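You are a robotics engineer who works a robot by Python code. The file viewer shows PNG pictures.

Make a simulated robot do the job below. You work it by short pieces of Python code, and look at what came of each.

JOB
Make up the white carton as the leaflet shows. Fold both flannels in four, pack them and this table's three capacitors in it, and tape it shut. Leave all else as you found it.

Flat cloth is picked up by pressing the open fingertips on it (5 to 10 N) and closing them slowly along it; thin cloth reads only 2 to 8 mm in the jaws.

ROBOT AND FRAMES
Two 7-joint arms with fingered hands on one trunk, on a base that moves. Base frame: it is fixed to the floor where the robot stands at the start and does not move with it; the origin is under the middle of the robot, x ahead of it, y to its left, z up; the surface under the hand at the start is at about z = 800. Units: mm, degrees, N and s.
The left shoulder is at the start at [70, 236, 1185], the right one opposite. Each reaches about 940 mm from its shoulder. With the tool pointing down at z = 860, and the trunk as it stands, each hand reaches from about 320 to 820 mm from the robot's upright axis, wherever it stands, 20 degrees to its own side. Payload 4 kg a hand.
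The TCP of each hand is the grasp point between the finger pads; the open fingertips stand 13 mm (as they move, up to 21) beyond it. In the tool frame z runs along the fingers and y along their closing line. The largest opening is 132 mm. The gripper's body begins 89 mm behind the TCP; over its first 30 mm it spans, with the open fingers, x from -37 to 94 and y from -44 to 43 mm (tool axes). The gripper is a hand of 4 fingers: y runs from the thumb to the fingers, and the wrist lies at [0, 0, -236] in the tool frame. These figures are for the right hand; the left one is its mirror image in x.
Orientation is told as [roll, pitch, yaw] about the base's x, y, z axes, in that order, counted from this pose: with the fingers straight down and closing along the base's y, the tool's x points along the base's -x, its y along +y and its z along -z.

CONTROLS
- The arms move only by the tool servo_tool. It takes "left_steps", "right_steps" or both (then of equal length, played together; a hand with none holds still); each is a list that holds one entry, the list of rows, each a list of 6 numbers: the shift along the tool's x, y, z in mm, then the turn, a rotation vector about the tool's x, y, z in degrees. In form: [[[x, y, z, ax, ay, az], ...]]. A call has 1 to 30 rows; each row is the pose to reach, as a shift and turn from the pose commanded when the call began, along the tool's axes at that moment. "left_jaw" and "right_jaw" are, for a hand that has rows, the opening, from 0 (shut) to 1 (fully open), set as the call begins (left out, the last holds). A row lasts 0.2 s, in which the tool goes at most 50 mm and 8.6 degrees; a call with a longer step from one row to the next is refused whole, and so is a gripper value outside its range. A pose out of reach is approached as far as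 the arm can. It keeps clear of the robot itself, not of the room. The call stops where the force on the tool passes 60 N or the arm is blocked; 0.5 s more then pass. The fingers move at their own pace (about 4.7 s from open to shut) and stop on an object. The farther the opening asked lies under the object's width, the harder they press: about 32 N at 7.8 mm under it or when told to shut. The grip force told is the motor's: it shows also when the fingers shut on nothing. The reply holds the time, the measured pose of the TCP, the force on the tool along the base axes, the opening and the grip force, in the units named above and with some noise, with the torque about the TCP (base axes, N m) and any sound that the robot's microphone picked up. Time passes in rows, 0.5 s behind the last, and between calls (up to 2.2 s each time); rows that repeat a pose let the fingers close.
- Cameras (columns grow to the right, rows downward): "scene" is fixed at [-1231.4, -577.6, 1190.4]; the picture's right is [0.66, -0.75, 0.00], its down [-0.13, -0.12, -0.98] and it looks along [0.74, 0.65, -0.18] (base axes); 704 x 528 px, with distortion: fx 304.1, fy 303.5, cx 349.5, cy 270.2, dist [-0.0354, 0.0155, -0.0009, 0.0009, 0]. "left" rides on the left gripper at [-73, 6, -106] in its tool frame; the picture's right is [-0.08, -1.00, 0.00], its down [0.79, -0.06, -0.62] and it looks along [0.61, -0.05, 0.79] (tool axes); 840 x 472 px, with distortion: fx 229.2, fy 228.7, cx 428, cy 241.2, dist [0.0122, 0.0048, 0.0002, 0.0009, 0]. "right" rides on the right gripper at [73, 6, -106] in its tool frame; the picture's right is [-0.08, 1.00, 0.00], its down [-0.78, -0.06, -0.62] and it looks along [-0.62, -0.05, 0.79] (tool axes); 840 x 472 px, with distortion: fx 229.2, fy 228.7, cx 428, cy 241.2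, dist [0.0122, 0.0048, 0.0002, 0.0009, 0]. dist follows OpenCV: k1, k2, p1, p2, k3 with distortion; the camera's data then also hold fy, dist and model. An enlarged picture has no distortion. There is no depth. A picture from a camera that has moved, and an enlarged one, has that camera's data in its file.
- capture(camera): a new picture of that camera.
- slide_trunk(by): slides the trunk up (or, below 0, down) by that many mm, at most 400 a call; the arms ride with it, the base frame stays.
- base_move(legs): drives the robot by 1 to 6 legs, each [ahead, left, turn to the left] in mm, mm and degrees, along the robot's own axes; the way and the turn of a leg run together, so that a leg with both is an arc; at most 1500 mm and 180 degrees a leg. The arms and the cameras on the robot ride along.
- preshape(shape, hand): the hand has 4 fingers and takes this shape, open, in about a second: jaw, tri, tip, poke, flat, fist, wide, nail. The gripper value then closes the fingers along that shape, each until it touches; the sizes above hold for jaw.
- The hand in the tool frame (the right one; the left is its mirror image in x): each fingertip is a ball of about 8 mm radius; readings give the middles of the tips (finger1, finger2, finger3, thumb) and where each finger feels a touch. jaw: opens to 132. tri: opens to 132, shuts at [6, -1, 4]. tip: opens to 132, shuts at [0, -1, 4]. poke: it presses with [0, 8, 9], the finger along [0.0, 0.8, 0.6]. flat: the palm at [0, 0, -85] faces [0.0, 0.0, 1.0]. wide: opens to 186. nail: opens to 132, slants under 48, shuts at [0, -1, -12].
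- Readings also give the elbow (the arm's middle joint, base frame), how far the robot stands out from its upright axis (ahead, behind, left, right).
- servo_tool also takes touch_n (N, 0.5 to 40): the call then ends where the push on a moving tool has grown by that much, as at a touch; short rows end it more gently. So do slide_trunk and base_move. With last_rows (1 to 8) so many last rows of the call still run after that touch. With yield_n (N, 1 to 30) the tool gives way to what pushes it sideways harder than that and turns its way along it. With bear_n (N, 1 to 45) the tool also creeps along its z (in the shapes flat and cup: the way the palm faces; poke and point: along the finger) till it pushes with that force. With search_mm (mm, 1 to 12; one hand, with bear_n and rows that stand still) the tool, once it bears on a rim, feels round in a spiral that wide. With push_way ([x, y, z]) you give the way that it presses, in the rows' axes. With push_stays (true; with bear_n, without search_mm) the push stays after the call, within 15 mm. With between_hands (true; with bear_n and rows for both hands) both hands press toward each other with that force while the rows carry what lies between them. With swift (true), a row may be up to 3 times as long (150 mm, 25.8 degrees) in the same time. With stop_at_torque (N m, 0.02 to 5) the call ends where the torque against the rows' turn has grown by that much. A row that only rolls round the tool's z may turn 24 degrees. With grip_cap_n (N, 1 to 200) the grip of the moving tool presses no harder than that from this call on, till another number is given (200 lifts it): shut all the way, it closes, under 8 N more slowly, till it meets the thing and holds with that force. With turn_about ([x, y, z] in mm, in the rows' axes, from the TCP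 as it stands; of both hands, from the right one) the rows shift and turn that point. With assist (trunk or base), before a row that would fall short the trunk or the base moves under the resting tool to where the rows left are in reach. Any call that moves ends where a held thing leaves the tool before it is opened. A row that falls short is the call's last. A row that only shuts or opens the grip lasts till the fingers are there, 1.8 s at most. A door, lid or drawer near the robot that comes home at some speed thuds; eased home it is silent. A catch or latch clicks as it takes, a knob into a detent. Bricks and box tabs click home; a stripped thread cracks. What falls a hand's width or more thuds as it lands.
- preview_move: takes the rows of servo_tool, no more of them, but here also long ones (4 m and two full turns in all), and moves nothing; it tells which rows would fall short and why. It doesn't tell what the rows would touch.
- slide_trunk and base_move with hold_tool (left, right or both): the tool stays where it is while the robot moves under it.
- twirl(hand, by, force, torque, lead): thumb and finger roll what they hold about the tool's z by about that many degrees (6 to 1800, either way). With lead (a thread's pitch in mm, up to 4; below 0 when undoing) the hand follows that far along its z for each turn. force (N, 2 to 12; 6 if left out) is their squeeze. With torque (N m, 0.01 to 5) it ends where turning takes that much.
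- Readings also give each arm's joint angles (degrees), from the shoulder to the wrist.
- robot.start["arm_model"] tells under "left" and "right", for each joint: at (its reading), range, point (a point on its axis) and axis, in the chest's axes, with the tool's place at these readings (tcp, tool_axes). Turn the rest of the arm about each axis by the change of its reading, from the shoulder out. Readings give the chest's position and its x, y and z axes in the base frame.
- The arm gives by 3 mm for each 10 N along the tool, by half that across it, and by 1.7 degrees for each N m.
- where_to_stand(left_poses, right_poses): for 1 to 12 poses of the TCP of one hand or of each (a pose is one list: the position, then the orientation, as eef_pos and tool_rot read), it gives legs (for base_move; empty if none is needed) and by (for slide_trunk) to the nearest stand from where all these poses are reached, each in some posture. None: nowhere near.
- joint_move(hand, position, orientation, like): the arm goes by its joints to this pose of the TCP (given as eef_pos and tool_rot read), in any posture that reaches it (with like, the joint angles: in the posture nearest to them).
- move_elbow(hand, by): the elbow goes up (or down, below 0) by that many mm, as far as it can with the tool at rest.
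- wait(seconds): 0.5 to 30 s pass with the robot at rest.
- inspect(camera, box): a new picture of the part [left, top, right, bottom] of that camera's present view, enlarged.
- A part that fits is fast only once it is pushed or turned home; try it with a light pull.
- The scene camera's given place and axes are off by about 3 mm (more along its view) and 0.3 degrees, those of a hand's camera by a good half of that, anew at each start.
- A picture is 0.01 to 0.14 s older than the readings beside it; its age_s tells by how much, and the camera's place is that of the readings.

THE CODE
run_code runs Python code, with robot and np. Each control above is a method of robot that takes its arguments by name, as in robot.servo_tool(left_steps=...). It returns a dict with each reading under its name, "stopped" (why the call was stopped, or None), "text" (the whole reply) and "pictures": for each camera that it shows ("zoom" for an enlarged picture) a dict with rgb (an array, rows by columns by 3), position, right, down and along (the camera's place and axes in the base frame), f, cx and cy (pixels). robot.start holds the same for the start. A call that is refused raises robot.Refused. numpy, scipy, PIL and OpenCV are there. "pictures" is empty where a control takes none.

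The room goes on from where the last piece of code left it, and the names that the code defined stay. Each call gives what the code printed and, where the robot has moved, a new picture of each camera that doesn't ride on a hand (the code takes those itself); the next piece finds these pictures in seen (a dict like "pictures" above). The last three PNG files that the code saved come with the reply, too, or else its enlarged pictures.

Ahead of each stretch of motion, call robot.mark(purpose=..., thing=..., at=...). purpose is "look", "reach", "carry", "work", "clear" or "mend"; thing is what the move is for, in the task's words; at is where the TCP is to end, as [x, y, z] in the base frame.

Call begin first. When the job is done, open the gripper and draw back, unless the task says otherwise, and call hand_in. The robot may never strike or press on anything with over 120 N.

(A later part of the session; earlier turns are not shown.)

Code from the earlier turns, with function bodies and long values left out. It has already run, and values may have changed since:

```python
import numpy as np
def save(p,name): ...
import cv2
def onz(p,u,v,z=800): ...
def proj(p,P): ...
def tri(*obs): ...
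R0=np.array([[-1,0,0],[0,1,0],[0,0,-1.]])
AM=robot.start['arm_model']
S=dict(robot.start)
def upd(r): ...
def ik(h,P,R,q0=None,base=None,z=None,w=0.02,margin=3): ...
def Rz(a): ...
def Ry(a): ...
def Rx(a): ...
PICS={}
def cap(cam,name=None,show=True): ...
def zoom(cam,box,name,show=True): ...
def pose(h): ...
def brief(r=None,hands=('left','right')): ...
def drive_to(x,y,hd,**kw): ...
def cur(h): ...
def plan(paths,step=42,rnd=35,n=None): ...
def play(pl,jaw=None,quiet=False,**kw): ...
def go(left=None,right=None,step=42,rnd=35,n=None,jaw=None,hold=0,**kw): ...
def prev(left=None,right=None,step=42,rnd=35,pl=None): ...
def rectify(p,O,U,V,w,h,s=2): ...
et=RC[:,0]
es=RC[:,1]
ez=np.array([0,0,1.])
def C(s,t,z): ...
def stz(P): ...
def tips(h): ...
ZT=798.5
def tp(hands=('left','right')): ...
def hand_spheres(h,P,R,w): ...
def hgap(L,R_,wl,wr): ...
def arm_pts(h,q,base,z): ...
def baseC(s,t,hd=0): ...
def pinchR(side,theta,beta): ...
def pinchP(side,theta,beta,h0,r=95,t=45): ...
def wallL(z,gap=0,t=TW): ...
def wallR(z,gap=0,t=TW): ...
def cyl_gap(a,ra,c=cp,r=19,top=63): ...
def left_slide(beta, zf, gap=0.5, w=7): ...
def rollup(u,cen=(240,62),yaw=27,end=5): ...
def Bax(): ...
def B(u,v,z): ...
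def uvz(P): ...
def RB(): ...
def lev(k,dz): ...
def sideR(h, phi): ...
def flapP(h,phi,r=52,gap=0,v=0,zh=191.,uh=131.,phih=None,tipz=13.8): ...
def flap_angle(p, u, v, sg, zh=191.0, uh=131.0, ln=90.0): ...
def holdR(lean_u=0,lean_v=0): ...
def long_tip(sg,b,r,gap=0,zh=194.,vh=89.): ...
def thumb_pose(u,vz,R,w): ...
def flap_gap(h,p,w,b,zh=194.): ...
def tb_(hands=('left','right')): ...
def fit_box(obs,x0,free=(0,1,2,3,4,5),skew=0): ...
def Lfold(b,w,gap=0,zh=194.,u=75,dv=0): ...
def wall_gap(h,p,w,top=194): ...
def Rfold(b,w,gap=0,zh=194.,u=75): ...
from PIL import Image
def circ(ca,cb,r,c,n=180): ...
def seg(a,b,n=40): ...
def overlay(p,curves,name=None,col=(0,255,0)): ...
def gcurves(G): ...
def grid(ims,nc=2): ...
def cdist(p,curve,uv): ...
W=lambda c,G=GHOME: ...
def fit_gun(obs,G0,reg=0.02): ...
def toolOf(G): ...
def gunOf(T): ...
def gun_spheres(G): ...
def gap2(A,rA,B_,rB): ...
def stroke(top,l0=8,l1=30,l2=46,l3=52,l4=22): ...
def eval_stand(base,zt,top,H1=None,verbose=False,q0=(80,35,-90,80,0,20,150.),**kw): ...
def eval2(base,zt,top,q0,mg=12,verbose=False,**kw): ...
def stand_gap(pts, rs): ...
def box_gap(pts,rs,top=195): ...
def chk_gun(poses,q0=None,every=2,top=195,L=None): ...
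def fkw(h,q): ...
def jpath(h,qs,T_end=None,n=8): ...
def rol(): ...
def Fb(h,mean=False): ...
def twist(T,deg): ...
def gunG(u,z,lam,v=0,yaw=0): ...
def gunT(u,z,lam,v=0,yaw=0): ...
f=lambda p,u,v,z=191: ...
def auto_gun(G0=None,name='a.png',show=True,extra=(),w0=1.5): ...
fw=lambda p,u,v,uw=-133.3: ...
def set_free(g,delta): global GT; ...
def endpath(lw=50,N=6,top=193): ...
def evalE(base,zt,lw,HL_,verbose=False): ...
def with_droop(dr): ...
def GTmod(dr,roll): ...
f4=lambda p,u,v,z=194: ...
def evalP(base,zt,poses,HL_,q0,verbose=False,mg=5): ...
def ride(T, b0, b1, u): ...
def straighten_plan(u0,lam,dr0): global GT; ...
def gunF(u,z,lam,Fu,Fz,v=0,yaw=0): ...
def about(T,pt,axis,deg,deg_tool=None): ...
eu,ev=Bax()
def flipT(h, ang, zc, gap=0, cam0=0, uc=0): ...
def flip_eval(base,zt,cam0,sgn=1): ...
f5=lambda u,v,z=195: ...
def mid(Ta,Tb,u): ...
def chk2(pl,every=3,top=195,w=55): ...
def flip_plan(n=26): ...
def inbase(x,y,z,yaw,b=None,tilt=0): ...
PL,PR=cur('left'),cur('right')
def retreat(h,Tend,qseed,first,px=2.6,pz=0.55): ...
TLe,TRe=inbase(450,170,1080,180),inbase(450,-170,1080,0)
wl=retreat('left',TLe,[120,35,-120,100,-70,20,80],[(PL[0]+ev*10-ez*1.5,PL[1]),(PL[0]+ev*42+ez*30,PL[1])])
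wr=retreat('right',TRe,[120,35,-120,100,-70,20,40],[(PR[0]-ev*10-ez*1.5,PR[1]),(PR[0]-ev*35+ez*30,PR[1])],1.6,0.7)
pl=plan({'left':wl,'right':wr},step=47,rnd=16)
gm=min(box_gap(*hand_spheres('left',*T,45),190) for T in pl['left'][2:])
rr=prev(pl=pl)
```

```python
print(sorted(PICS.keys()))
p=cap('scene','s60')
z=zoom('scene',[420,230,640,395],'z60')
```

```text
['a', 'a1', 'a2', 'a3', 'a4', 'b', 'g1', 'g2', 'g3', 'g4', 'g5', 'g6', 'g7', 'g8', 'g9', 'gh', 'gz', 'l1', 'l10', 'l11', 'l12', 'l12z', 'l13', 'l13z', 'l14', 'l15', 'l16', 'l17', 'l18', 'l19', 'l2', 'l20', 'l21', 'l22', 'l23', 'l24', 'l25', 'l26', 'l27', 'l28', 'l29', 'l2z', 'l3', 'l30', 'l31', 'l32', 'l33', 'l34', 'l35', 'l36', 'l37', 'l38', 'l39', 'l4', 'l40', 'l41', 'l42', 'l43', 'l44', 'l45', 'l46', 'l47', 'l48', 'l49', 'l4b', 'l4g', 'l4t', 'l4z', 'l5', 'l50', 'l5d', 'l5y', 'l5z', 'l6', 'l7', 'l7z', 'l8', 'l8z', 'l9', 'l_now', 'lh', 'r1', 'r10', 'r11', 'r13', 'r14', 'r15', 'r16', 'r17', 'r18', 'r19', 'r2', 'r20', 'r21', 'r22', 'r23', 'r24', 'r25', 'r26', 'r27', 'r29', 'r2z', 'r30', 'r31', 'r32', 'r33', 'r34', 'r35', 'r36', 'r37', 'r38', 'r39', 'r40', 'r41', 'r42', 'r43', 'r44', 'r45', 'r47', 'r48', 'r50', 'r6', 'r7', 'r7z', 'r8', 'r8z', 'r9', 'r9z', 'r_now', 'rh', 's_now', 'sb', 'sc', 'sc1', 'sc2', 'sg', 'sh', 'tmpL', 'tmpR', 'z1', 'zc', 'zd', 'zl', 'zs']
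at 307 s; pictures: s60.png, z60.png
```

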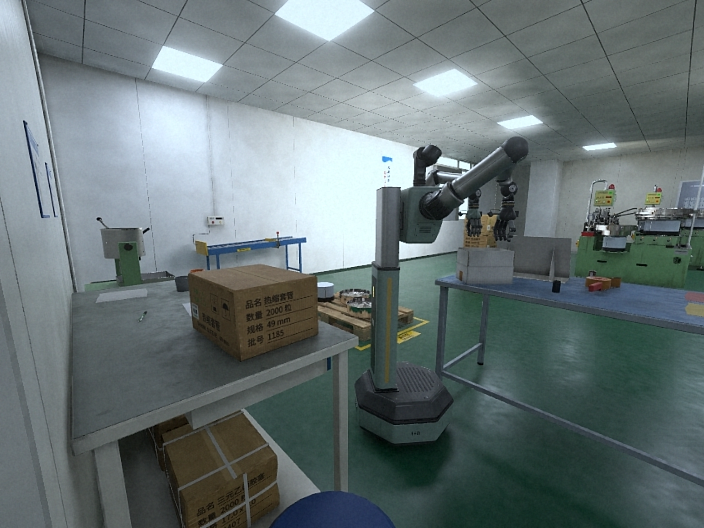

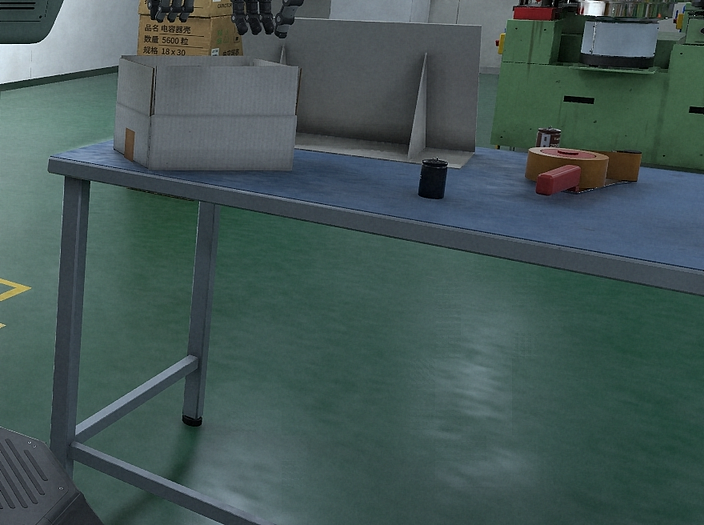

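```python
best=[]
for k,p in PICS.items():
    try:
        P=C(-715,300,0); d=P-np.array(p['position']); 
        if d@p['along']<50: continue
        q=proj(p,P)[0]; H,W=p['rgb'].shape[:2]
        if 0<q[0]<W and 0<q[1]<H: best.append((round(float(np.linalg.norm(d))),k,q.round().tolist(),round(p['f']),stz(p['position']).round().tolist()))
    except Exception as e: pass
for b in sorted(best): print(b)
z=zoom('scene',[600,250,704,350],'z61')
```

```text
(539, 'gh', [7.0, 228.0], 229, [-249.0, 122.0, 206.0])
(549, 'r34', [85.0, 249.0], 229, [-247.0, 143.0, 241.0])
(594, 'r31', [88.0, 226.0], 229, [-216.0, 145.0, 283.0])
(602, 'r45', [2.0, 172.0], 229, [-226.0, 81.0, 276.0])
(609, 'r2', [391.0, 281.0], 229, [-457.0, -73.0, 406.0])
(609, 'r2z', [444.0, 297.0], 518, [-457.0, -73.0, 406.0])
(610, 'r30', [126.0, 255.0], 229, [-208.0, 113.0, 283.0])
(673, 'r35', [293.0, 304.0], 229, [-272.0, -65.0, 351.0])
(765, 'r47', [235.0, 320.0], 229, [-115.0, -88.0, 275.0])
(839, 'r1', [137.0, 249.0], 229, [-77.0, -64.0, 406.0])
(1049, 'l5', [542.0, 315.0], 229, [162.0, 515.0, 534.0])
(1049, 'l5d', [700.0, 237.0], 840, [162.0, 515.0, 534.0])
(1049, 'l5z', [832.0, 372.0], 777, [162.0, 515.0, 534.0])
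(1062, 'r50', [355.0, 372.0], 229, [117.0, -233.0, 389.0])
(1073, 'l16', [814.0, 34.0], 229, [321.0, 214.0, 265.0])
(1089, 'l15', [678.0, 39.0], 229, [332.0, 214.0, 286.0])
(1118, 'l44', [242.0, 390.0], 229, [316.0, 1.0, 315.0])
(1118, 'l45', [243.0, 389.0], 229, [316.0, 1.0, 315.0])
(1119, 'l43', [245.0, 389.0], 229, [316.0, 0.0, 315.0])
(1170, 'l13', [455.0, 407.0], 229, [393.0, -42.0, 157.0])
(1171, 'l22', [347.0, 431.0], 229, [382.0, -26.0, 247.0])
(1176, 'l20', [366.0, 328.0], 229, [385.0, -28.0, 253.0])
(1180, 'l12', [471.0, 410.0], 229, [393.0, -89.0, 116.0])
(1182, 'l46', [247.0, 358.0], 229, [350.0, 19.0, 430.0])
(1185, 'l33', [263.0, 390.0], 229, [380.0, -26.0, 315.0])
(1185, 'l35', [262.0, 391.0], 229, [380.0, -27.0, 315.0])
(1186, 'l31', [263.0, 389.0], 229, [381.0, -26.0, 314.0])
(1186, 'l32', [263.0, 390.0], 229, [381.0, -26.0, 314.0])
(1186, 'l34', [264.0, 390.0], 229, [381.0, -25.0, 315.0])
(1187, 'l30', [264.0, 390.0], 229, [382.0, -26.0, 315.0])
(1188, 'l29', [265.0, 389.0], 229, [383.0, -25.0, 316.0])
(1188, 'l_now', [265.0, 389.0], 229, [383.0, -25.0, 316.0])
(1190, 'l19', [369.0, 312.0], 229, [391.0, -30.0, 289.0])
(1193, 'l11', [464.0, 401.0], 229, [401.0, -97.0, 142.0])
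(1197, 'l21', [368.0, 317.0], 229, [393.0, -31.0, 309.0])
(1198, 'l25', [375.0, 374.0], 229, [376.0, -18.0, 378.0])
(1199, 'l27', [301.0, 311.0], 229, [391.0, 54.0, 392.0])
(1200, 'l23', [368.0, 314.0], 229, [393.0, -32.0, 320.0])
(1201, 'l26', [385.0, 368.0], 229, [382.0, -2.0, 386.0])
(1209, 'l50', [222.0, 364.0], 229, [378.0, -41.0, 389.0])
(1210, 'l24', [376.0, 373.0], 229, [403.0, 50.0, 390.0])
(1210, 'l28', [297.0, 345.0], 229, [404.0, -15.0, 337.0])
(1210, 'l48', [439.0, 290.0], 229, [479.0, 152.0, 131.0])
(1223, 'l17', [387.0, 29.0], 229, [495.0, 219.0, 159.0])
(1225, 'l40', [236.0, 370.0], 229, [444.0, 52.0, 310.0])
(1226, 'l41', [232.0, 370.0], 229, [445.0, 53.0, 311.0])
(1226, 'l9', [710.0, 51.0], 229, [495.0, 214.0, 173.0])
(1227, 'l36', [237.0, 371.0], 229, [446.0, 51.0, 310.0])
(1227, 'l37', [236.0, 371.0], 229, [446.0, 51.0, 310.0])
(1227, 'l38', [238.0, 372.0], 229, [446.0, 51.0, 310.0])
(1227, 'l39', [238.0, 372.0], 229, [445.0, 51.0, 310.0])
(1227, 'l42', [235.0, 370.0], 229, [446.0, 52.0, 311.0])
(1238, 'l10', [741.0, 47.0], 229, [516.0, 213.0, 102.0])
(1238, 'l18', [370.0, 34.0], 229, [473.0, -41.0, 68.0])
(1247, 'l47', [345.0, 382.0], 229, [437.0, 89.0, 430.0])
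(1256, 'l8', [751.0, 42.0], 229, [535.0, 214.0, 97.0])
(1276, 'l14', [729.0, 46.0], 229, [551.0, 214.0, 133.0])
(1299, 'l7', [627.0, 44.0], 229, [571.0, 209.0, 158.0])
(1356, 'l6', [552.0, 44.0], 229, [573.0, 209.0, 412.0])
at 307 s; pictures: z61.png
```

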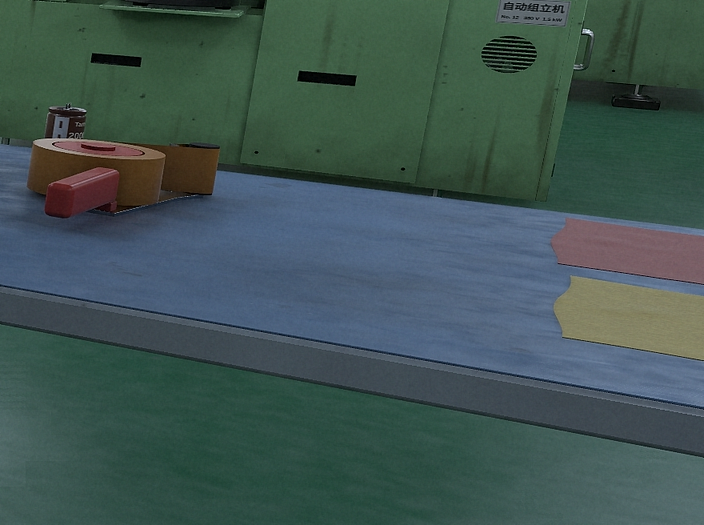

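```python
save(PICS['r2'],'a.png'); save(PICS['r2z'],'b.png')
im=rectify(PICS['r2'],C(0,750,0),-es,-et,1300,950,s=0.8)
im=im.copy()
for s_ in range(0,-1301,-100):
    x=int(-s_*0.8); cv2.line(im,(x,0),(x,8),(255,255,0),1); cv2.putText(im,str(s_),(x,20),0,0.35,(255,255,0))
for t_ in range(700,-201,-100):
    y=int((750-t_)*0.8); cv2.line(im,(0,y),(8,y),(255,255,0),1); cv2.putText(im,str(t_),(10,y+4),0,0.35,(255,255,0))
Image.fromarray(im).save('c.png')
```

```text
at 307 s; pictures: a.png, b.png, c.png
```

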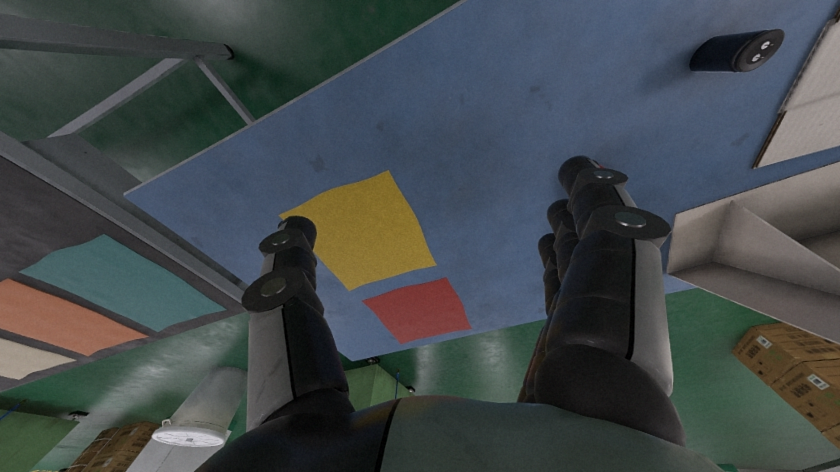

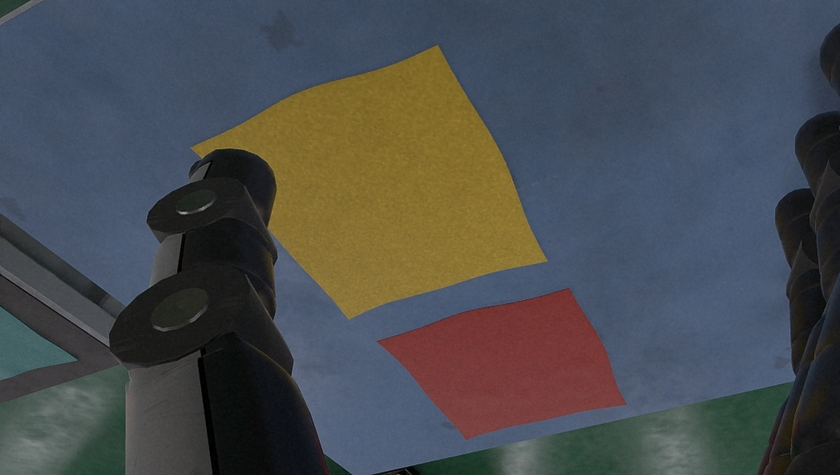

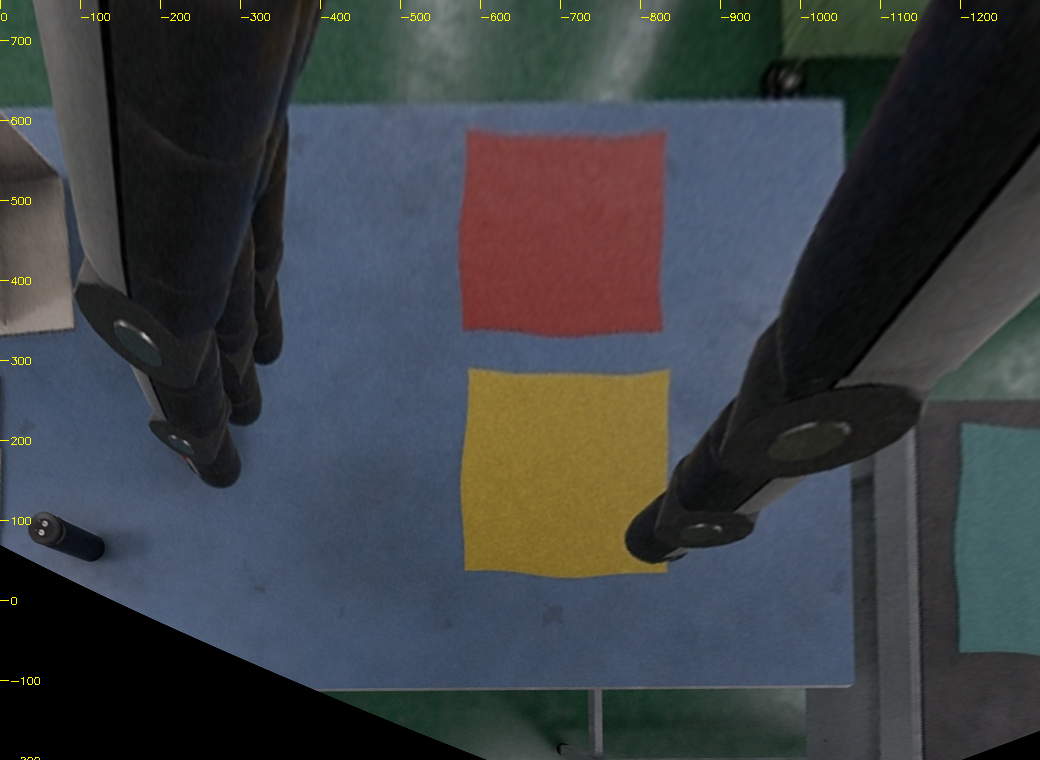

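```python
print(AM['right']['range']); print(np.round(AM['right']['point'],1)); print(S['trunk travel'] if 'trunk travel' in S else [k for k in S])
print(S['left_elbow'],S['right_elbow'],S['chest position'])
def TC(s,t,z,yaw=0,tilt=0,roll=0):
    # tool pose in the table frame: tilt>0 fingers point away from the robot; roll>0 fingers point to the left
    return C(s,t,z),Rz(-7.25)@Rx(roll)@Ry(-tilt)@Rz(yaw)@R0
bF=baseC(-715,-412,0)
for zc in (1130,1090,1050):
  for t_,tilt,zz in ((55,0,13),(275,0,13),(275,-10,13),(355,0,13),(355,8,13),(355,15,13),(355,25,13),(200,0,260),(200,15,260),(55,30,13)):
    T=TC(-715-85,t_,zz,0,tilt); q,e,er=ik('right',*T,base=bF,z=zc,margin=2); s_,e_,w_=arm_pts('right',q,bF,zc)
    print(zc,t_,tilt,zz,q.round().astype(int),round(e,1),round(er,1),'elbow',stz(e_).round())
```

```text
[[-66.0, 170.0], [-23.0, 147.0], [-147.0, 147.0], [2.0, 144.0], [-84.0, 84.0], [-115.0, 115.0], [-172.0, 172.0]]
[[  65.6 -161.5    0.6]
 [  65.6 -234.7    0.7]
 [ 129.8 -310.5   32.4]
 [ 304.1 -469.8   98.2]
 [ 534.5 -323.1   28.6]
 [ 550.1 -339.5  -46.6]
 [ 550.1 -339.6 -101.6]]
['stopped', 'text', 't', 'left_eef_pos', 'left_tool_rot', 'left_force', 'left_moment', 'left_width', 'left_gripper_force', 'left_shape', 'left_fingertips', 'left_joint angles', 'left_elbow', 'right_eef_pos', 'right_tool_rot', 'right_force', 'right_moment', 'right_width', 'right_gripper_force', 'right_shape', 'right_fingertips', 'right_joint angles', 'right_elbow', 'trunk travel left (down, up)', 'robot x, y, heading', 'stands out', 'chest position', 'chest axes', 'pictures', 'arm_model', "left joints allow a turn about the tool's z of", "right joints allow a turn about the tool's z of", 'left_mean force', 'right_mean force', 'left_touch', 'right_touch', 'stopped in row 10 (left hand)', 'right_still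 pressing with', 'stopped in row 9 (left hand)', 'stopped in row 5 (right hand)', 'left_still pressing with', 'heard', 'stopped in row 3 (right hand)']
[681.0, 352.8, 1440.1] [107.1, -247.9, 1442.0] [187.0, 249.7, 1238.0]
1130 55 0 13 [ 114   20 -122  112  -61   13   89] 0.0 0.0 elbow [-1043.   -28.   452.]
1130 275 0 13 [ 107   -4 -145   52  -50   46   65] 0.0 0.0 elbow [-906.   -4.  407.]
1130 275 -10 13 [  98  -10 -145   30  -67   57   46] 6.5 4.3 elbow [-871.   -3.  354.]
1130 355 0 13 [  95  -10 -145   23  -56   50   50] 12.8 7.7 elbow [-871.   -2.  336.]
1130 355 8 13 [  94  -11 -145   22  -56   46   51] 3.5 2.1 elbow [-864.   -4.  333.]
1130 355 15 13 [ 103   -5 -145   44  -44   34   65] 0.0 0.0 elbow [-901.   -1.  385.]
1130 355 25 13 [ 105    3 -135   60  -45   11   66] 0.0 0.0 elbow [-947.    0.  401.]
1130 200 0 260 [ 136    0 -139   69  -65   60   61] 0.0 0.0 elbow [-931.  -86.  569.]
1130 200 15 260 [ 136   14 -121   86  -69   32   70] 0.0 0.0 elbow [-1005.   -92.   569.]
1130 55 30 13 [ 114   15 -124  132  -66  -27  113] 0.0 0.0 elbow [-1012.   -22.   457.]
1090 55 0 13 [ 118   21 -119  113  -63   17   89] 0.0 0.0 elbow [-1048.   -40.   437.]
1090 275 0 13 [ 111   -4 -145   53  -51   49   64] 0.0 0.0 elbow [-906.  -11.  392.]
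1090 275 -10 13 [ 102  -10 -145   32  -69   59   45] 6.7 4.5 elbow [-873.   -5.  340.]
1090 355 0 13 [  99  -10 -145   24  -58   52   49] 12.5 7.7 elbow [-872.   -3.  320.]
1090 355 8 13 [  98  -11 -145   23  -58   48   50] 3.3 2.0 elbow [-865.   -5.  318.]
1090 355 15 13 [ 107   -5 -145   46  -45   37   65] 0.0 0.0 elbow [-902.   -5.  370.]
1090 355 25 13 [ 109    4 -134   62  -47   14   66] 0.0 0.0 elbow [-950.   -6.  385.]
1090 200 0 260 [ 140   -4 -145   65  -62   69   60] 0.0 0.0 elbow [-910. -103.  543.]
1090 200 15 260 [ 140   11 -123   82  -70   37   67] 0.0 0.0 elbow [-993. -106.  545.]
1090 55 30 13 [ 120   16 -121  134  -67  -21  113] 0.0 0.0 elbow [-1021.   -38.   448.]
1050 55 0 13 [ 122   22 -117  113  -65   22   89] 0.0 0.0 elbow [-1052.   -54.   420.]
1050 275 0 13 [ 114   -5 -145   53  -54   52   63] 0.0 0.0 elbow [-904.  -18.  372.]
1050 275 -10 13 [ 107   -9 -145   34  -71   61   44] 7.5 5.1 elbow [-875.   -9.  326.]
1050 355 0 13 [ 103  -10 -145   26  -60   54   48] 12.8 8.1 elbow [-873.   -6.  304.]
1050 355 8 13 [ 103  -11 -145   25  -61   51   49] 3.8 2.3 elbow [-866.   -7.  302.]
1050 355 15 13 [ 111   -5 -145   46  -47   40   65] 0.0 0.0 elbow [-901.  -11.  352.]
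1050 355 25 13 [ 113    4 -133   62  -49   17   66] 0.0 0.0 elbow [-950.  -13.  368.]
1050 200 0 260 [ 139   -7 -145   53  -82   72   40] 2.0 1.4 elbow [-886.  -98.  493.]
1050 200 15 260 [ 143    8 -126   77  -72   44   63] 0.0 0.0 elbow [-975. -121.  521.]
1050 55 30 13 [ 125   18 -117  135  -68  -14  113] 0.0 0.0 elbow [-1033.   -58.   437.]
at 307 s; pictures: none, as the robot has not moved
```

```python
bF=baseC(-715,-416,0)
Pm=C(-715,35,282)
robot.mark(purpose='reach',thing='yellow flannel',at=[float(x) for x in C(-885,35,282)])
r=drive_to(*bF); CMD={'left':None,'right':None}; brief(r)
b=S['robot x, y, heading']; print(stz([b[0],b[1],0]),b[2]+7.25)
l51=cap('left','l51'); r51=cap('right','r51')
```

```text
t 313.4 stopped=None base=[53.1, -925.6, -7.4] chestz=1238.0
 L P[515.3, -814.4, 1080.5] rpy[0.2, -0.2, 172.5] F[-0.4, 0.2, 0.0] M[-0.04, -0.07, 0.01] w45.6 g0.1 q[135, 36, -117, 121, -72, 31, 81]
 R P[473.4, -1146.7, 1081.0] rpy[0.2, -0.1, -7.4] F[0.0, 0.0, -0.1] M[0.0, 0.01, -0.01] w46.0 g0.1 q[136, 36, -117, 121, -72, 31, 81]
[-717.  -417.3 -798.5] -0.15000000000000036
at 313 s; pictures: scene, l51.png, r51.png
```

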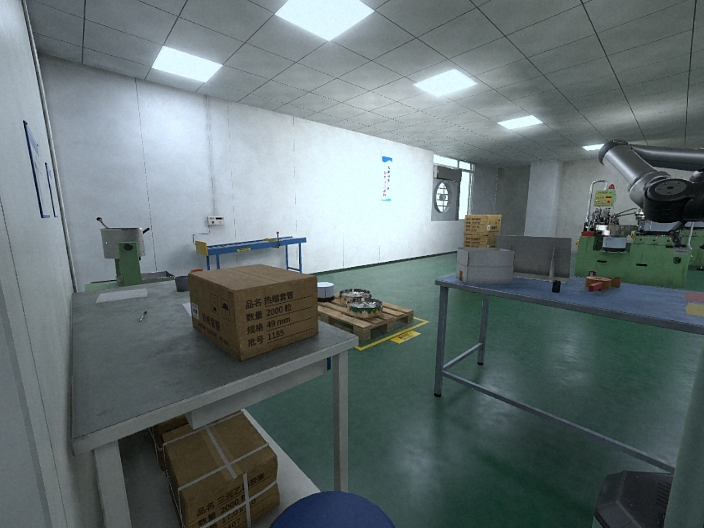

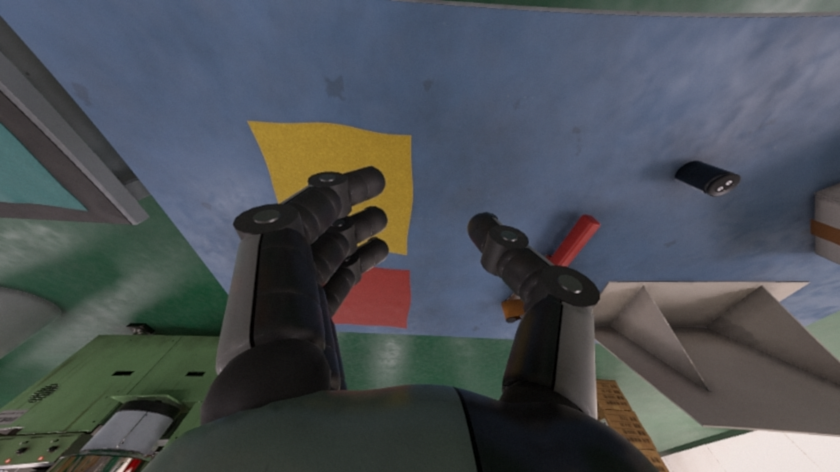

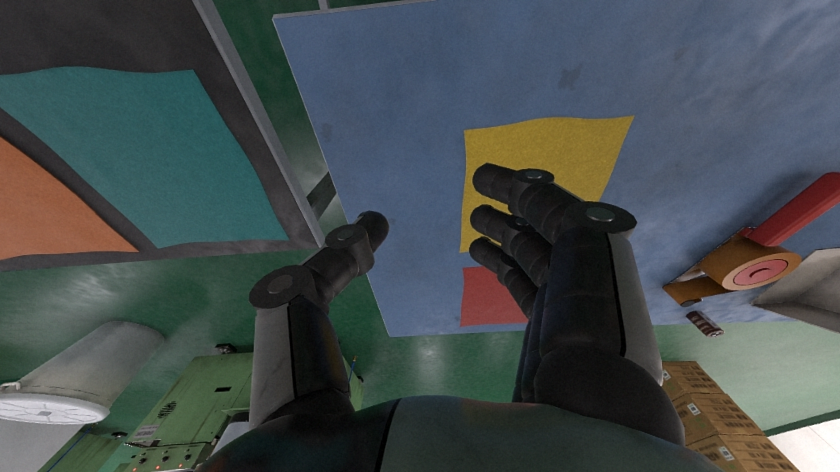

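```python
def top_view(p,s0=-400,s1=-1000,t0=650,t1=-130,z=2,sc=1.0):
    im=rectify(p,C(s0,t0,z),-es,-et,s0-s1,t0-t1,s=sc).copy()
    for s_ in range(int(np.floor(s0/50)*50),int(s1)-1,-50):
        x=int(round((s0-s_)*sc)); cv2.line(im,(x,0),(x,6),(255,255,255),1)
        if s_%100==0: cv2.putText(im,str(s_),(x-16,18),0,0.38,(255,255,255))
    for t_ in range(int(np.floor(t0/50)*50),int(t1)-1,-50):
        y=int(round((t0-t_)*sc)); cv2.line(im,(0,y),(6,y),(255,255,255),1)
        if t_%100==0: cv2.putText(im,str(t_),(8,y+4),0,0.38,(255,255,255))
    return im
Image.fromarray(grid([top_view(l51),top_view(r51)])).save('a.png')
g=lambda p,u,v,z=2: stz(onz(p,u,v,ZT+z)).round(1)
print('L yellow',g(l51,248,121),g(l51,412,135),g(l51,407,254),'red',g(l51,409,270),g(l51,407,327))
print('R yellow',g(r51,464,130),g(r51,633,116),g(r51,459,252),'red',g(r51,463,267),g(r51,460,325))
print(stz(tri((l51,248,121),(r51,464,130))[0]),stz(tri((l51,412,135),(r51,633,116))[0]))
zl=zoom('left',[230,100,450,224],'zl51'); 
```

```text
L yellow [-821.3   45.2    2. ] [-573.9   45.     2. ] [-577.4  293.7    2. ] red [-571.8  343.7    2. ] [-572.3  585.6    2. ]
R yellow [-828.4   42.     2. ] [-579.2   45.     2. ] [-834.9  293.1    2. ] red [-825.3  340.8    2. ] [-830.9  585.1    2. ]
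[-827.2   45.7   -7. ] [-574.2   46.5   -4.4]
at 313 s; pictures: a.png, zl51.png
```

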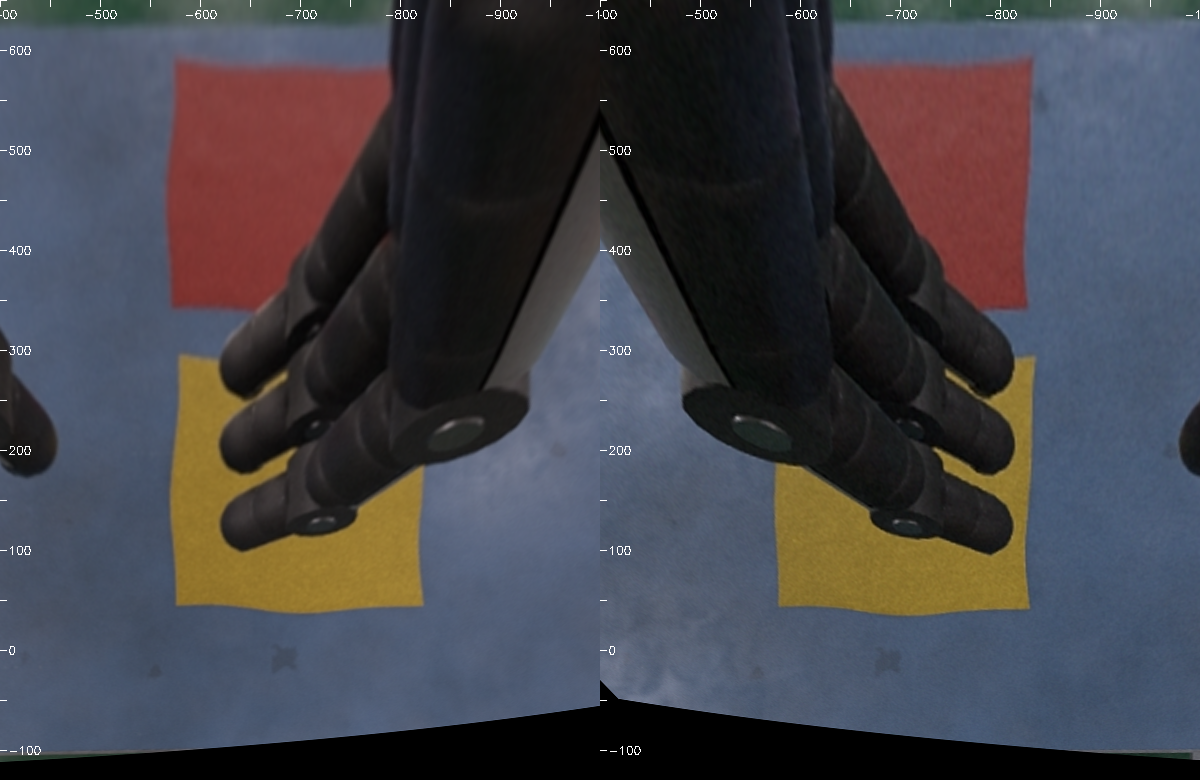

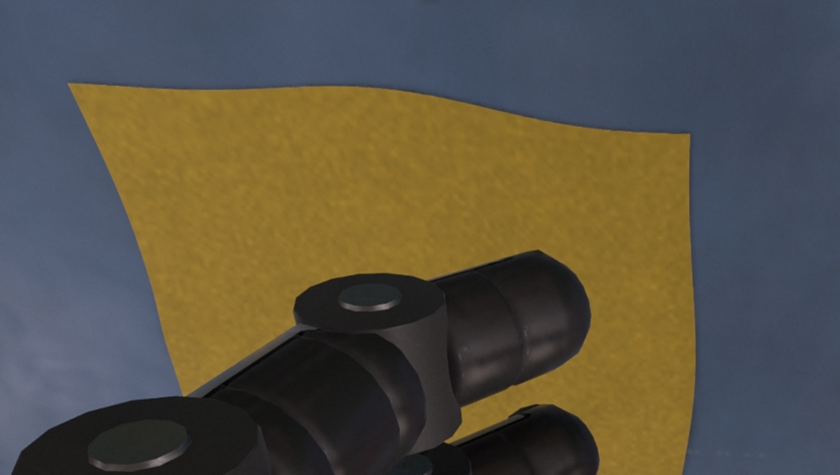

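```python
b=S['robot x, y, heading']
print(S['right_fingertips'],S['left_fingertips'],S['trunk travel left (down, up)'])
for zc in (1160,1120):
  for h,s_ in (('right',-797),('left',-608)):
    q=S[h+'_joint angles']
    for t_,tilt,zz in ((168,0,13),(168,0,150),(100,15,110),(35,35,22),(365,20,13),(230,10,13),(325,0,13),(325,0,150),(190,35,22)):
        T=TC(s_,t_,zz,90,tilt); q,e,er=ik(h,*T,q0=q,base=b,z=zc,margin=2); s0_,e_,w_=arm_pts(h,q,b,zc)
        print(zc,h[0],t_,tilt,zz,q.round().astype(int),round(e,1),round(er,1),'elbow',stz(e_).round())
print(hgap(TC(-608,168,13,90),TC(-797,168,13,90),66,66))
```

```text
[[22.0, 30.7, 4.8], [0.3, 31.0, 5.2], [-22.9, 30.6, 4.4], [0.7, -32.1, 3.5]] [[-23.8, 30.8, 6.0], [0.0, 31.4, 4.3], [22.7, 31.0, 5.0], [-0.2, -32.9, 3.7]] [-718.0, 222.0]
1160 r 168 0 13 [ 116    3 -143   85  -40   29   -7] 0.0 0.0 elbow [-954.  -24.  491.]
1160 r 168 0 150 [ 130    5 -140   88  -45   42   -9] 0.0 0.0 elbow [-962.  -68.  570.]
1160 r 100 15 110 [ 135   11 -137  117  -42   11    8] 0.0 0.0 elbow [-995.  -87.  590.]
1160 r 35 35 22 [ 124   -6 -139  134  -51  -33   39] 0.0 0.0 elbow [-896.  -49.  533.]
1160 r 365 20 13 [  99   -5 -145   44  -40   27  -23] 0.0 0.0 elbow [-902.   -4.  394.]
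1160 r 230 10 13 [ 111    5 -138   79  -45   19  -13] 0.0 0.0 elbow [-961.  -15.  466.]
1160 r 325 0 13 [  92  -11 -145   23  -57   49  -40] 7.9 4.8 elbow [-867.   -9.  352.]
1160 r 325 0 150 [ 107  -10 -145   29  -65   57  -43] 8.5 5.6 elbow [-872.  -17.  436.]
1160 r 190 35 22 [ 114   11 -136  108  -46  -24    2] 0.0 0.0 elbow [-995.  -23.  482.]
1160 l 168 0 13 [ 116    7 -144   88  -41   28  -10] 0.0 0.0 elbow [-456.  -24.  493.]
1160 l 168 0 150 [ 131    9 -141   90  -47   41  -12] 0.0 0.0 elbow [-449.  -69.  571.]
1160 l 100 15 110 [ 135   15 -138  119  -43    9    5] 0.0 0.0 elbow [-411.  -90.  588.]
1160 l 35 35 22 [ 123    0 -142  137  -51  -37   35] 0.0 0.0 elbow [-502.  -41.  530.]
1160 l 365 20 13 [ 101   -1 -145   48  -39   25  -24] 0.0 0.0 elbow [-507.   -1.  404.]
1160 l 230 10 13 [ 112    8 -140   81  -44   18  -15] 0.0 0.0 elbow [-451.  -17.  471.]
1160 l 325 0 13 [  93   -9 -145   23  -58   49  -43] 6.3 3.8 elbow [-553.   -5.  352.]
1160 l 325 0 150 [ 107   -8 -145   29  -67   56  -47] 7.3 4.8 elbow [-548.  -13.  437.]
1160 l 190 35 22 [ 114   16 -136  110  -45  -26   -2] 0.0 0.0 elbow [-406.  -27.  479.]
1120 r 168 0 13 [ 120    4 -142   87  -42   32   -7] 0.0 0.0 elbow [-959.  -35.  476.]
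1120 r 168 0 150 [ 134    5 -140   86  -47   47  -10] 0.0 0.0 elbow [-960.  -82.  548.]
1120 r 100 15 110 [ 139   12 -135  117  -44   16    7] 0.0 0.0 elbow [-1002.  -108.   570.]
1120 r 35 35 22 [ 131   -3 -136  137  -50  -28   38] 0.0 0.0 elbow [-910.  -72.  532.]
1120 r 365 20 13 [ 104   -5 -145   47  -41   29  -22] 0.0 0.0 elbow [-906.   -7.  383.]
1120 r 230 10 13 [ 116    5 -138   81  -46   23  -12] 0.0 0.0 elbow [-963.  -25.  453.]
1120 r 325 0 13 [  97  -11 -145   25  -60   51  -41] 7.3 4.6 elbow [-868.   -9.  337.]
1120 r 325 0 150 [ 111  -10 -145   30  -66   58  -44] 10.0 6.6 elbow [-874.  -22.  420.]
1120 r 190 35 22 [ 119   12 -134  110  -48  -20    3] 0.0 0.0 elbow [-1001.   -36.   471.]
1120 l 168 0 13 [ 120    8 -143   89  -43   31  -10] 0.0 0.0 elbow [-451.  -36.  477.]
1120 l 168 0 150 [ 135    8 -141   89  -49   45  -13] 0.0 0.0 elbow [-451.  -84.  549.]
1120 l 100 15 110 [ 140   16 -137  119  -45   15    4] 0.0 0.0 elbow [-404. -111.  568.]
1120 l 35 35 22 [ 130    2 -139  140  -51  -31   34] 0.0 0.0 elbow [-488.  -66.  529.]
1120 l 365 20 13 [ 106   -1 -145   51  -40   27  -23] 0.0 0.0 elbow [-504.   -6.  392.]
1120 l 230 10 13 [ 117    9 -140   83  -45   22  -14] 0.0 0.0 elbow [-449.  -27.  458.]
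1120 l 325 0 13 [  97   -9 -145   25  -61   51  -44] 5.8 3.7 elbow [-552.   -5.  338.]
1120 l 325 0 150 [ 111   -8 -145   30  -69   58  -48] 8.8 5.9 elbow [-546.  -18.  421.]
1120 l 190 35 22 [ 119   17 -135  113  -48  -22   -1] 0.0 0.0 elbow [-400.  -40.  467.]
63.000000000000185
at 313 s; pictures: none, as the robot has not moved
```

```python
TL=TC(-609,167,48,90); TR=TC(-797,167,48,90)
robot.mark(purpose='reach',thing='yellow flannel',at=[float(x) for x in TR[0]])
r=upd(robot.slide_trunk(by=-110)); CMD={'left':None,'right':None}
pl=plan({'left':[TL],'right':[TR]},step=44)
print(len(pl['left']),min(hgap(a,b_,66,66) for a,b_ in zip(pl['left'],pl['right'])))
r=play(pl,jaw={'left':0.5,'right':0.5}); tp()
l52=cap('left','l52'); r52=cap('right','r52')
```

```text
14 62.000000000000014
t 319.2 stopped=None base=[53.1, -925.7, -7.4] chestz=1128.1
 L P[647.3, -890.5, 846.0] rpy[0.3, 0.0, 83.0] F[-0.4, 0.0, 0.0] M[-0.01, -0.08, 0.02] w65.6 g0.1 q[117, 15, -129, 88, -59, 27, -18]
 R P[623.0, -1077.5, 845.6] rpy[0.2, 0.0, 82.7] F[-0.1, 0.2, -0.1] M[-0.04, -0.02, -0.01] w64.8 g0.0 q[117, 10, -128, 86, -58, 28, -15]
  >> left joints allow a turn about the tool's z of: [160.0, -200.0] | right joints allow a turn about the tool's z of: [200.0, -170.0]
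  left [-607.2  167.8   47.5] [[-583.6, 126.3, 41.5], [-607.3, 127.2, 41.9], [-630.5, 126.5, 42.8], [-607.1, 208.9, 43.8]]
  right [-795.8  167.3   47.1] [[-818.4, 126.6, 41.6], [-796.5, 126.6, 42.5], [-772.6, 125.8, 42.8], [-795.6, 208.8, 43.6]]
at 319 s; pictures: scene, l52.png, r52.png
```

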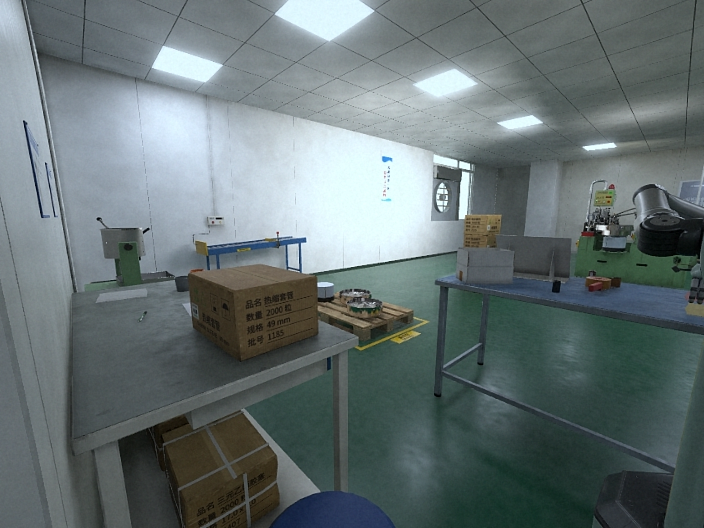

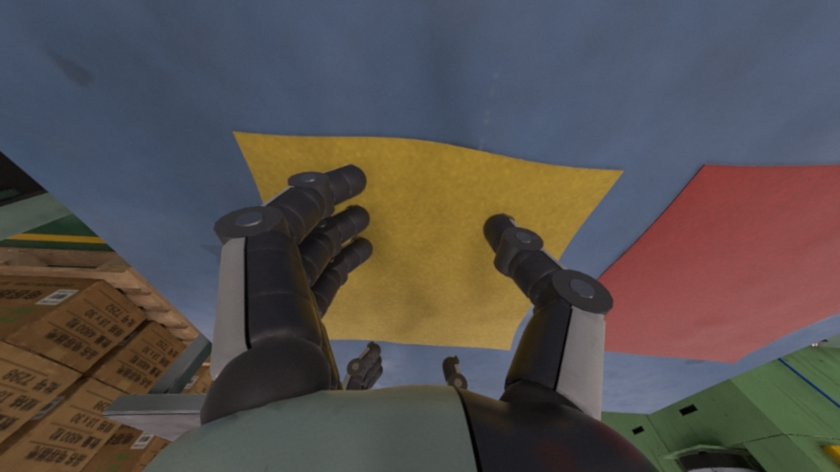

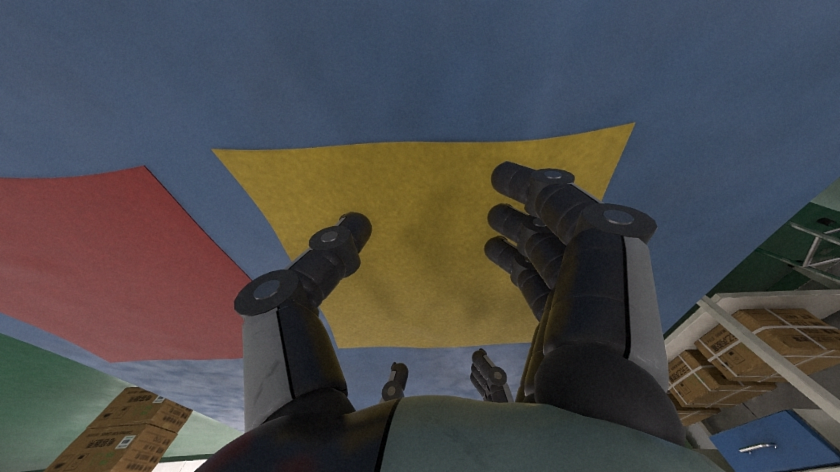

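```python
for z_ in (2,-1):
    a,b_=g(l52,233,131,z_),g(l52,623,171,z_); print('L',a,b_,(a+b_)/2,np.linalg.norm(a-b_),'mid edge',g(l52,445,143,z_))
    a,b_=g(r52,635,123,z_),g(r52,212,149,z_); print('R',a,b_,(a+b_)/2,np.linalg.norm(a-b_),'mid edge',g(r52,420,141,z_))
print('red',g(l52,704,164),g(r52,145,166))
```

```text
L [-578.2   45.8    2. ] [-582.4  295.8    2. ] [-580.3  170.8    2. ] 250.03527751099443 mid edge [-573.8  175.1    2. ]
R [-829.5   40.3    2. ] [-835.2  300.1    2. ] [-832.4  170.2    2. ] 259.86252134542224 mid edge [-830.4  168.5    2. ]
L [-579.1   43.5   -1. ] [-583.3  298.5   -1. ] [-581.2  171.    -1. ] 255.03458588983574 mid edge [-574.6  175.4   -1. ]
R [-828.7   37.9   -1. ] [-834.5  302.9   -1. ] [-831.6  170.4   -1. ] 265.0634640986947 mid edge [-829.6  168.7   -1. ]
red [-574.4  343.4    2. ] [-827.5  349.4    2. ]
at 319 s; pictures: none, as the robot has not moved
```

```python
TL=TC(-610,169.3,18,90); TR=TC(-800,169.3,18,90)
robot.mark(purpose='reach',thing='yellow flannel',at=[float(x) for x in TC(-800,169.3,14,90)[0]])
r=go(left=[TL],right=[TR],n=3,touch_n=4)
Z=[[0,0,0,0,0,0]]
r=upd(robot.servo_tool(left_steps=[Z*5],right_steps=[Z*5],bear_n=7)); CMD={'left':None,'right':None}; brief(r); tp()
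```

```text
t 321.0 stopped=None base=[53.1, -925.7, -7.4] chestz=1128.7
 L P[648.4, -891.6, 815.3] rpy[0.3, 0.0, 83.0] F[-0.7, -0.5, -0.1] M[0.09, -0.12, 0.03] w65.6 g0.1 q[112, 15, -126, 86, -61, 23, -19]
 R P[624.8, -1080.7, 816.0] rpy[0.2, 0.0, 82.7] F[0.0, 0.0, 0.2] M[-0.01, 0.01, 0.0] w65.2 g0.0 q[113, 11, -128, 85, -58, 25, -16]
  >> left joints allow a turn about the tool's z of: [160.0, -200.0] | right joints allow a turn about the tool's z of: [200.0, -160.0]
t 322.5 stopped=None base=[53.1, -925.7, -7.4] chestz=1128.9
 L P[648.6, -892.1, 812.6] rpy[0.4, -0.1, 82.9] F[-1.1, 0.1, 7.5] M[0.07, 0.06, 0.02] w66.0 g0.1 q[112, 15, -127, 86, -61, 23, -20]
 R P[624.6, -1079.8, 814.9] rpy[0.4, 0.1, 82.8] F[0.5, -0.7, 8.8] M[0.0, 0.27, 0.01] w65.2 g0.0 q[112, 10, -128, 84, -59, 26, -17]
  >> left_mean force: [-0.73, 0.18, 5.87] | right_mean force: [0.09, -0.92, 6.22] | left joints allow a turn about the tool's z of: [160.0, -200.0] | right joints allow a turn about the tool's z of: [200.0, -160.0]
  left [-608.6  169.3   14.1] [[-585.5, 128.0, 10.0], [-608.6, 128.7, 8.6], [-631.8, 128.0, 9.4], [-608.6, 210.4, 10.3]]
  right [-797.8  169.1   16.4] [[-820.6, 128.5, 11.1], [-798.7, 128.5, 12.0], [-774.8, 127.6, 12.2], [-797.6, 210.7, 12.7]]
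at 323 s; pictures: scene
```

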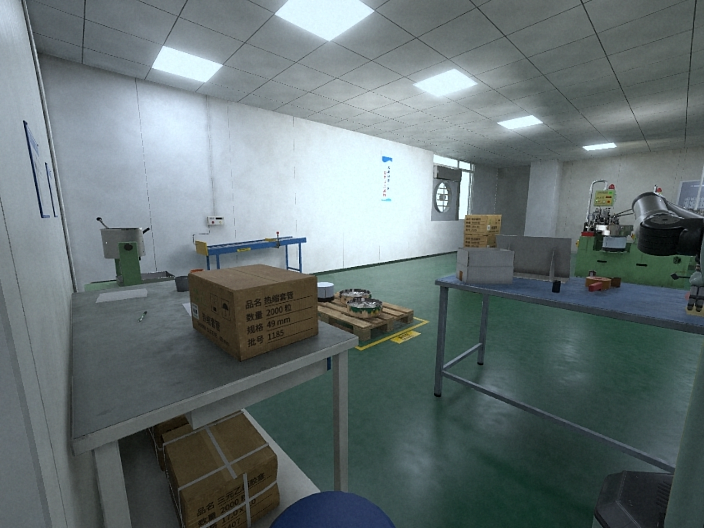

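```python
robot.mark(purpose='work',thing='yellow flannel',at=[float(x) for x in pose('right')[0]])
def rotrow(h,axis,deg): return [0,0,0]+[float(x) for x in pose(h)[1].T@np.array(axis)*deg]
# +deg about es lowers the far side
rows={h:[rotrow(h,es,0.8)]+[rotrow(h,es,1.5)]*12 for h in('left','right')}
r=upd(robot.servo_tool(left_steps=[rows['left']],right_steps=[rows['right']],left_jaw=0,right_jaw=0,bear_n=7,grip_cap_n=20)); CMD={'left':None,'right':None}; brief(r); tp()
l53=cap('left','l53'); r53=cap('right','r53')
```

```text
t 325.6 stopped=None base=[53.1, -925.7, -7.4] chestz=1128.9
 L P[649.8, -892.7, 813.6] rpy[1.1, 0.2, 82.9] F[-0.1, -0.1, 10.3] M[-0.06, -0.21, 0.0] w0.0 g2.9 q[111, 14, -127, 85, -61, 24, -20]
 R P[625.5, -1080.0, 815.9] rpy[1.3, -0.1, 82.8] F[0.4, 0.3, 4.5] M[0.03, -0.12, 0.0] w4.4 g0.0 q[112, 10, -128, 83, -59, 27, -18]
  >> left_mean force: [0.31, 0.04, 7.19] | right_mean force: [0.46, -0.28, 6.98] | left joints allow a turn about the tool's z of: [160.0, -200.0] | right joints allow a turn about the tool's z of: [200.0, -160.0]
  left [-609.   170.5   15.1] [[-586.1, 166.7, 10.1], [-609.1, 168.3, 9.0], [-631.9, 168.6, 8.8], [-609.2, 185.8, 10.6]]
  right [-797.9  170.1   17.4] [[-820.4, 167.8, 12.6], [-797.4, 159.4, 13.0], [-774.9, 167.5, 11.2], [-798.3, 186.7, 14.8]]
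at 326 s; pictures: scene, l53.png, r53.png
```

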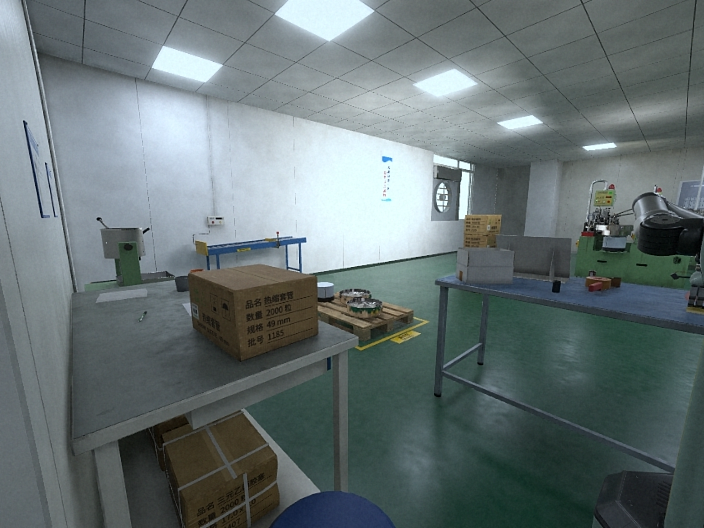

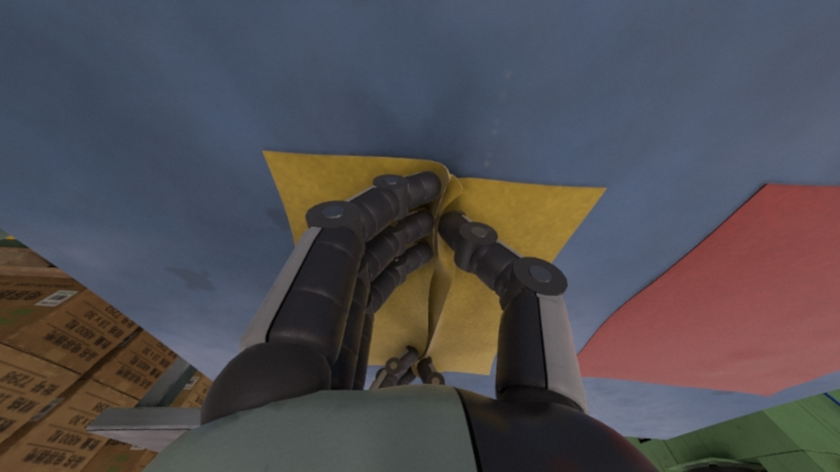

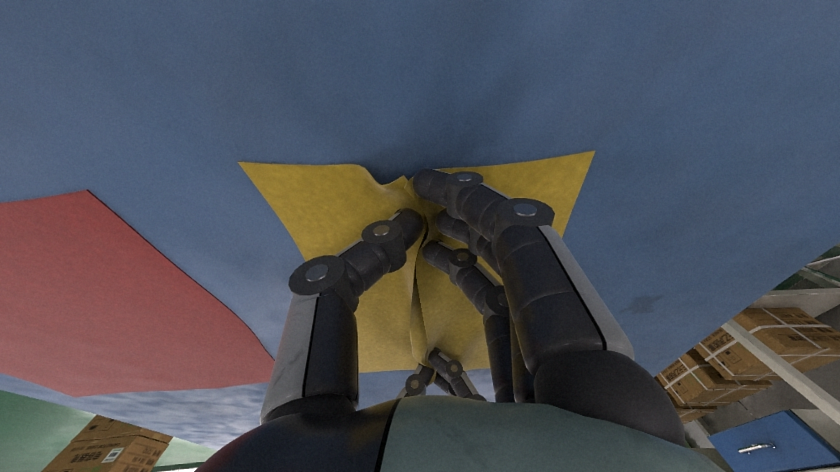

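```python
print('L',g(l53,262,150),g(l53,606,188)); print('R',g(r53,595,151),g(r53,238,162))
a=zoom('left',[340,130,560,290],'a',False); b_=zoom('right',[310,130,530,290],'b',False)
Image.fromarray(grid([a['rgb'],b_['rgb']])).save('a.png')
r=robot.capture(camera='right'); print(r['text'])
```

```text
L [-579.    81.8    2. ] [-583.6  265.5    2. ]
R [-826.8   78.7    2. ] [-836.7  265.1    2. ]
taken
at 326 s; pictures: a.png
```

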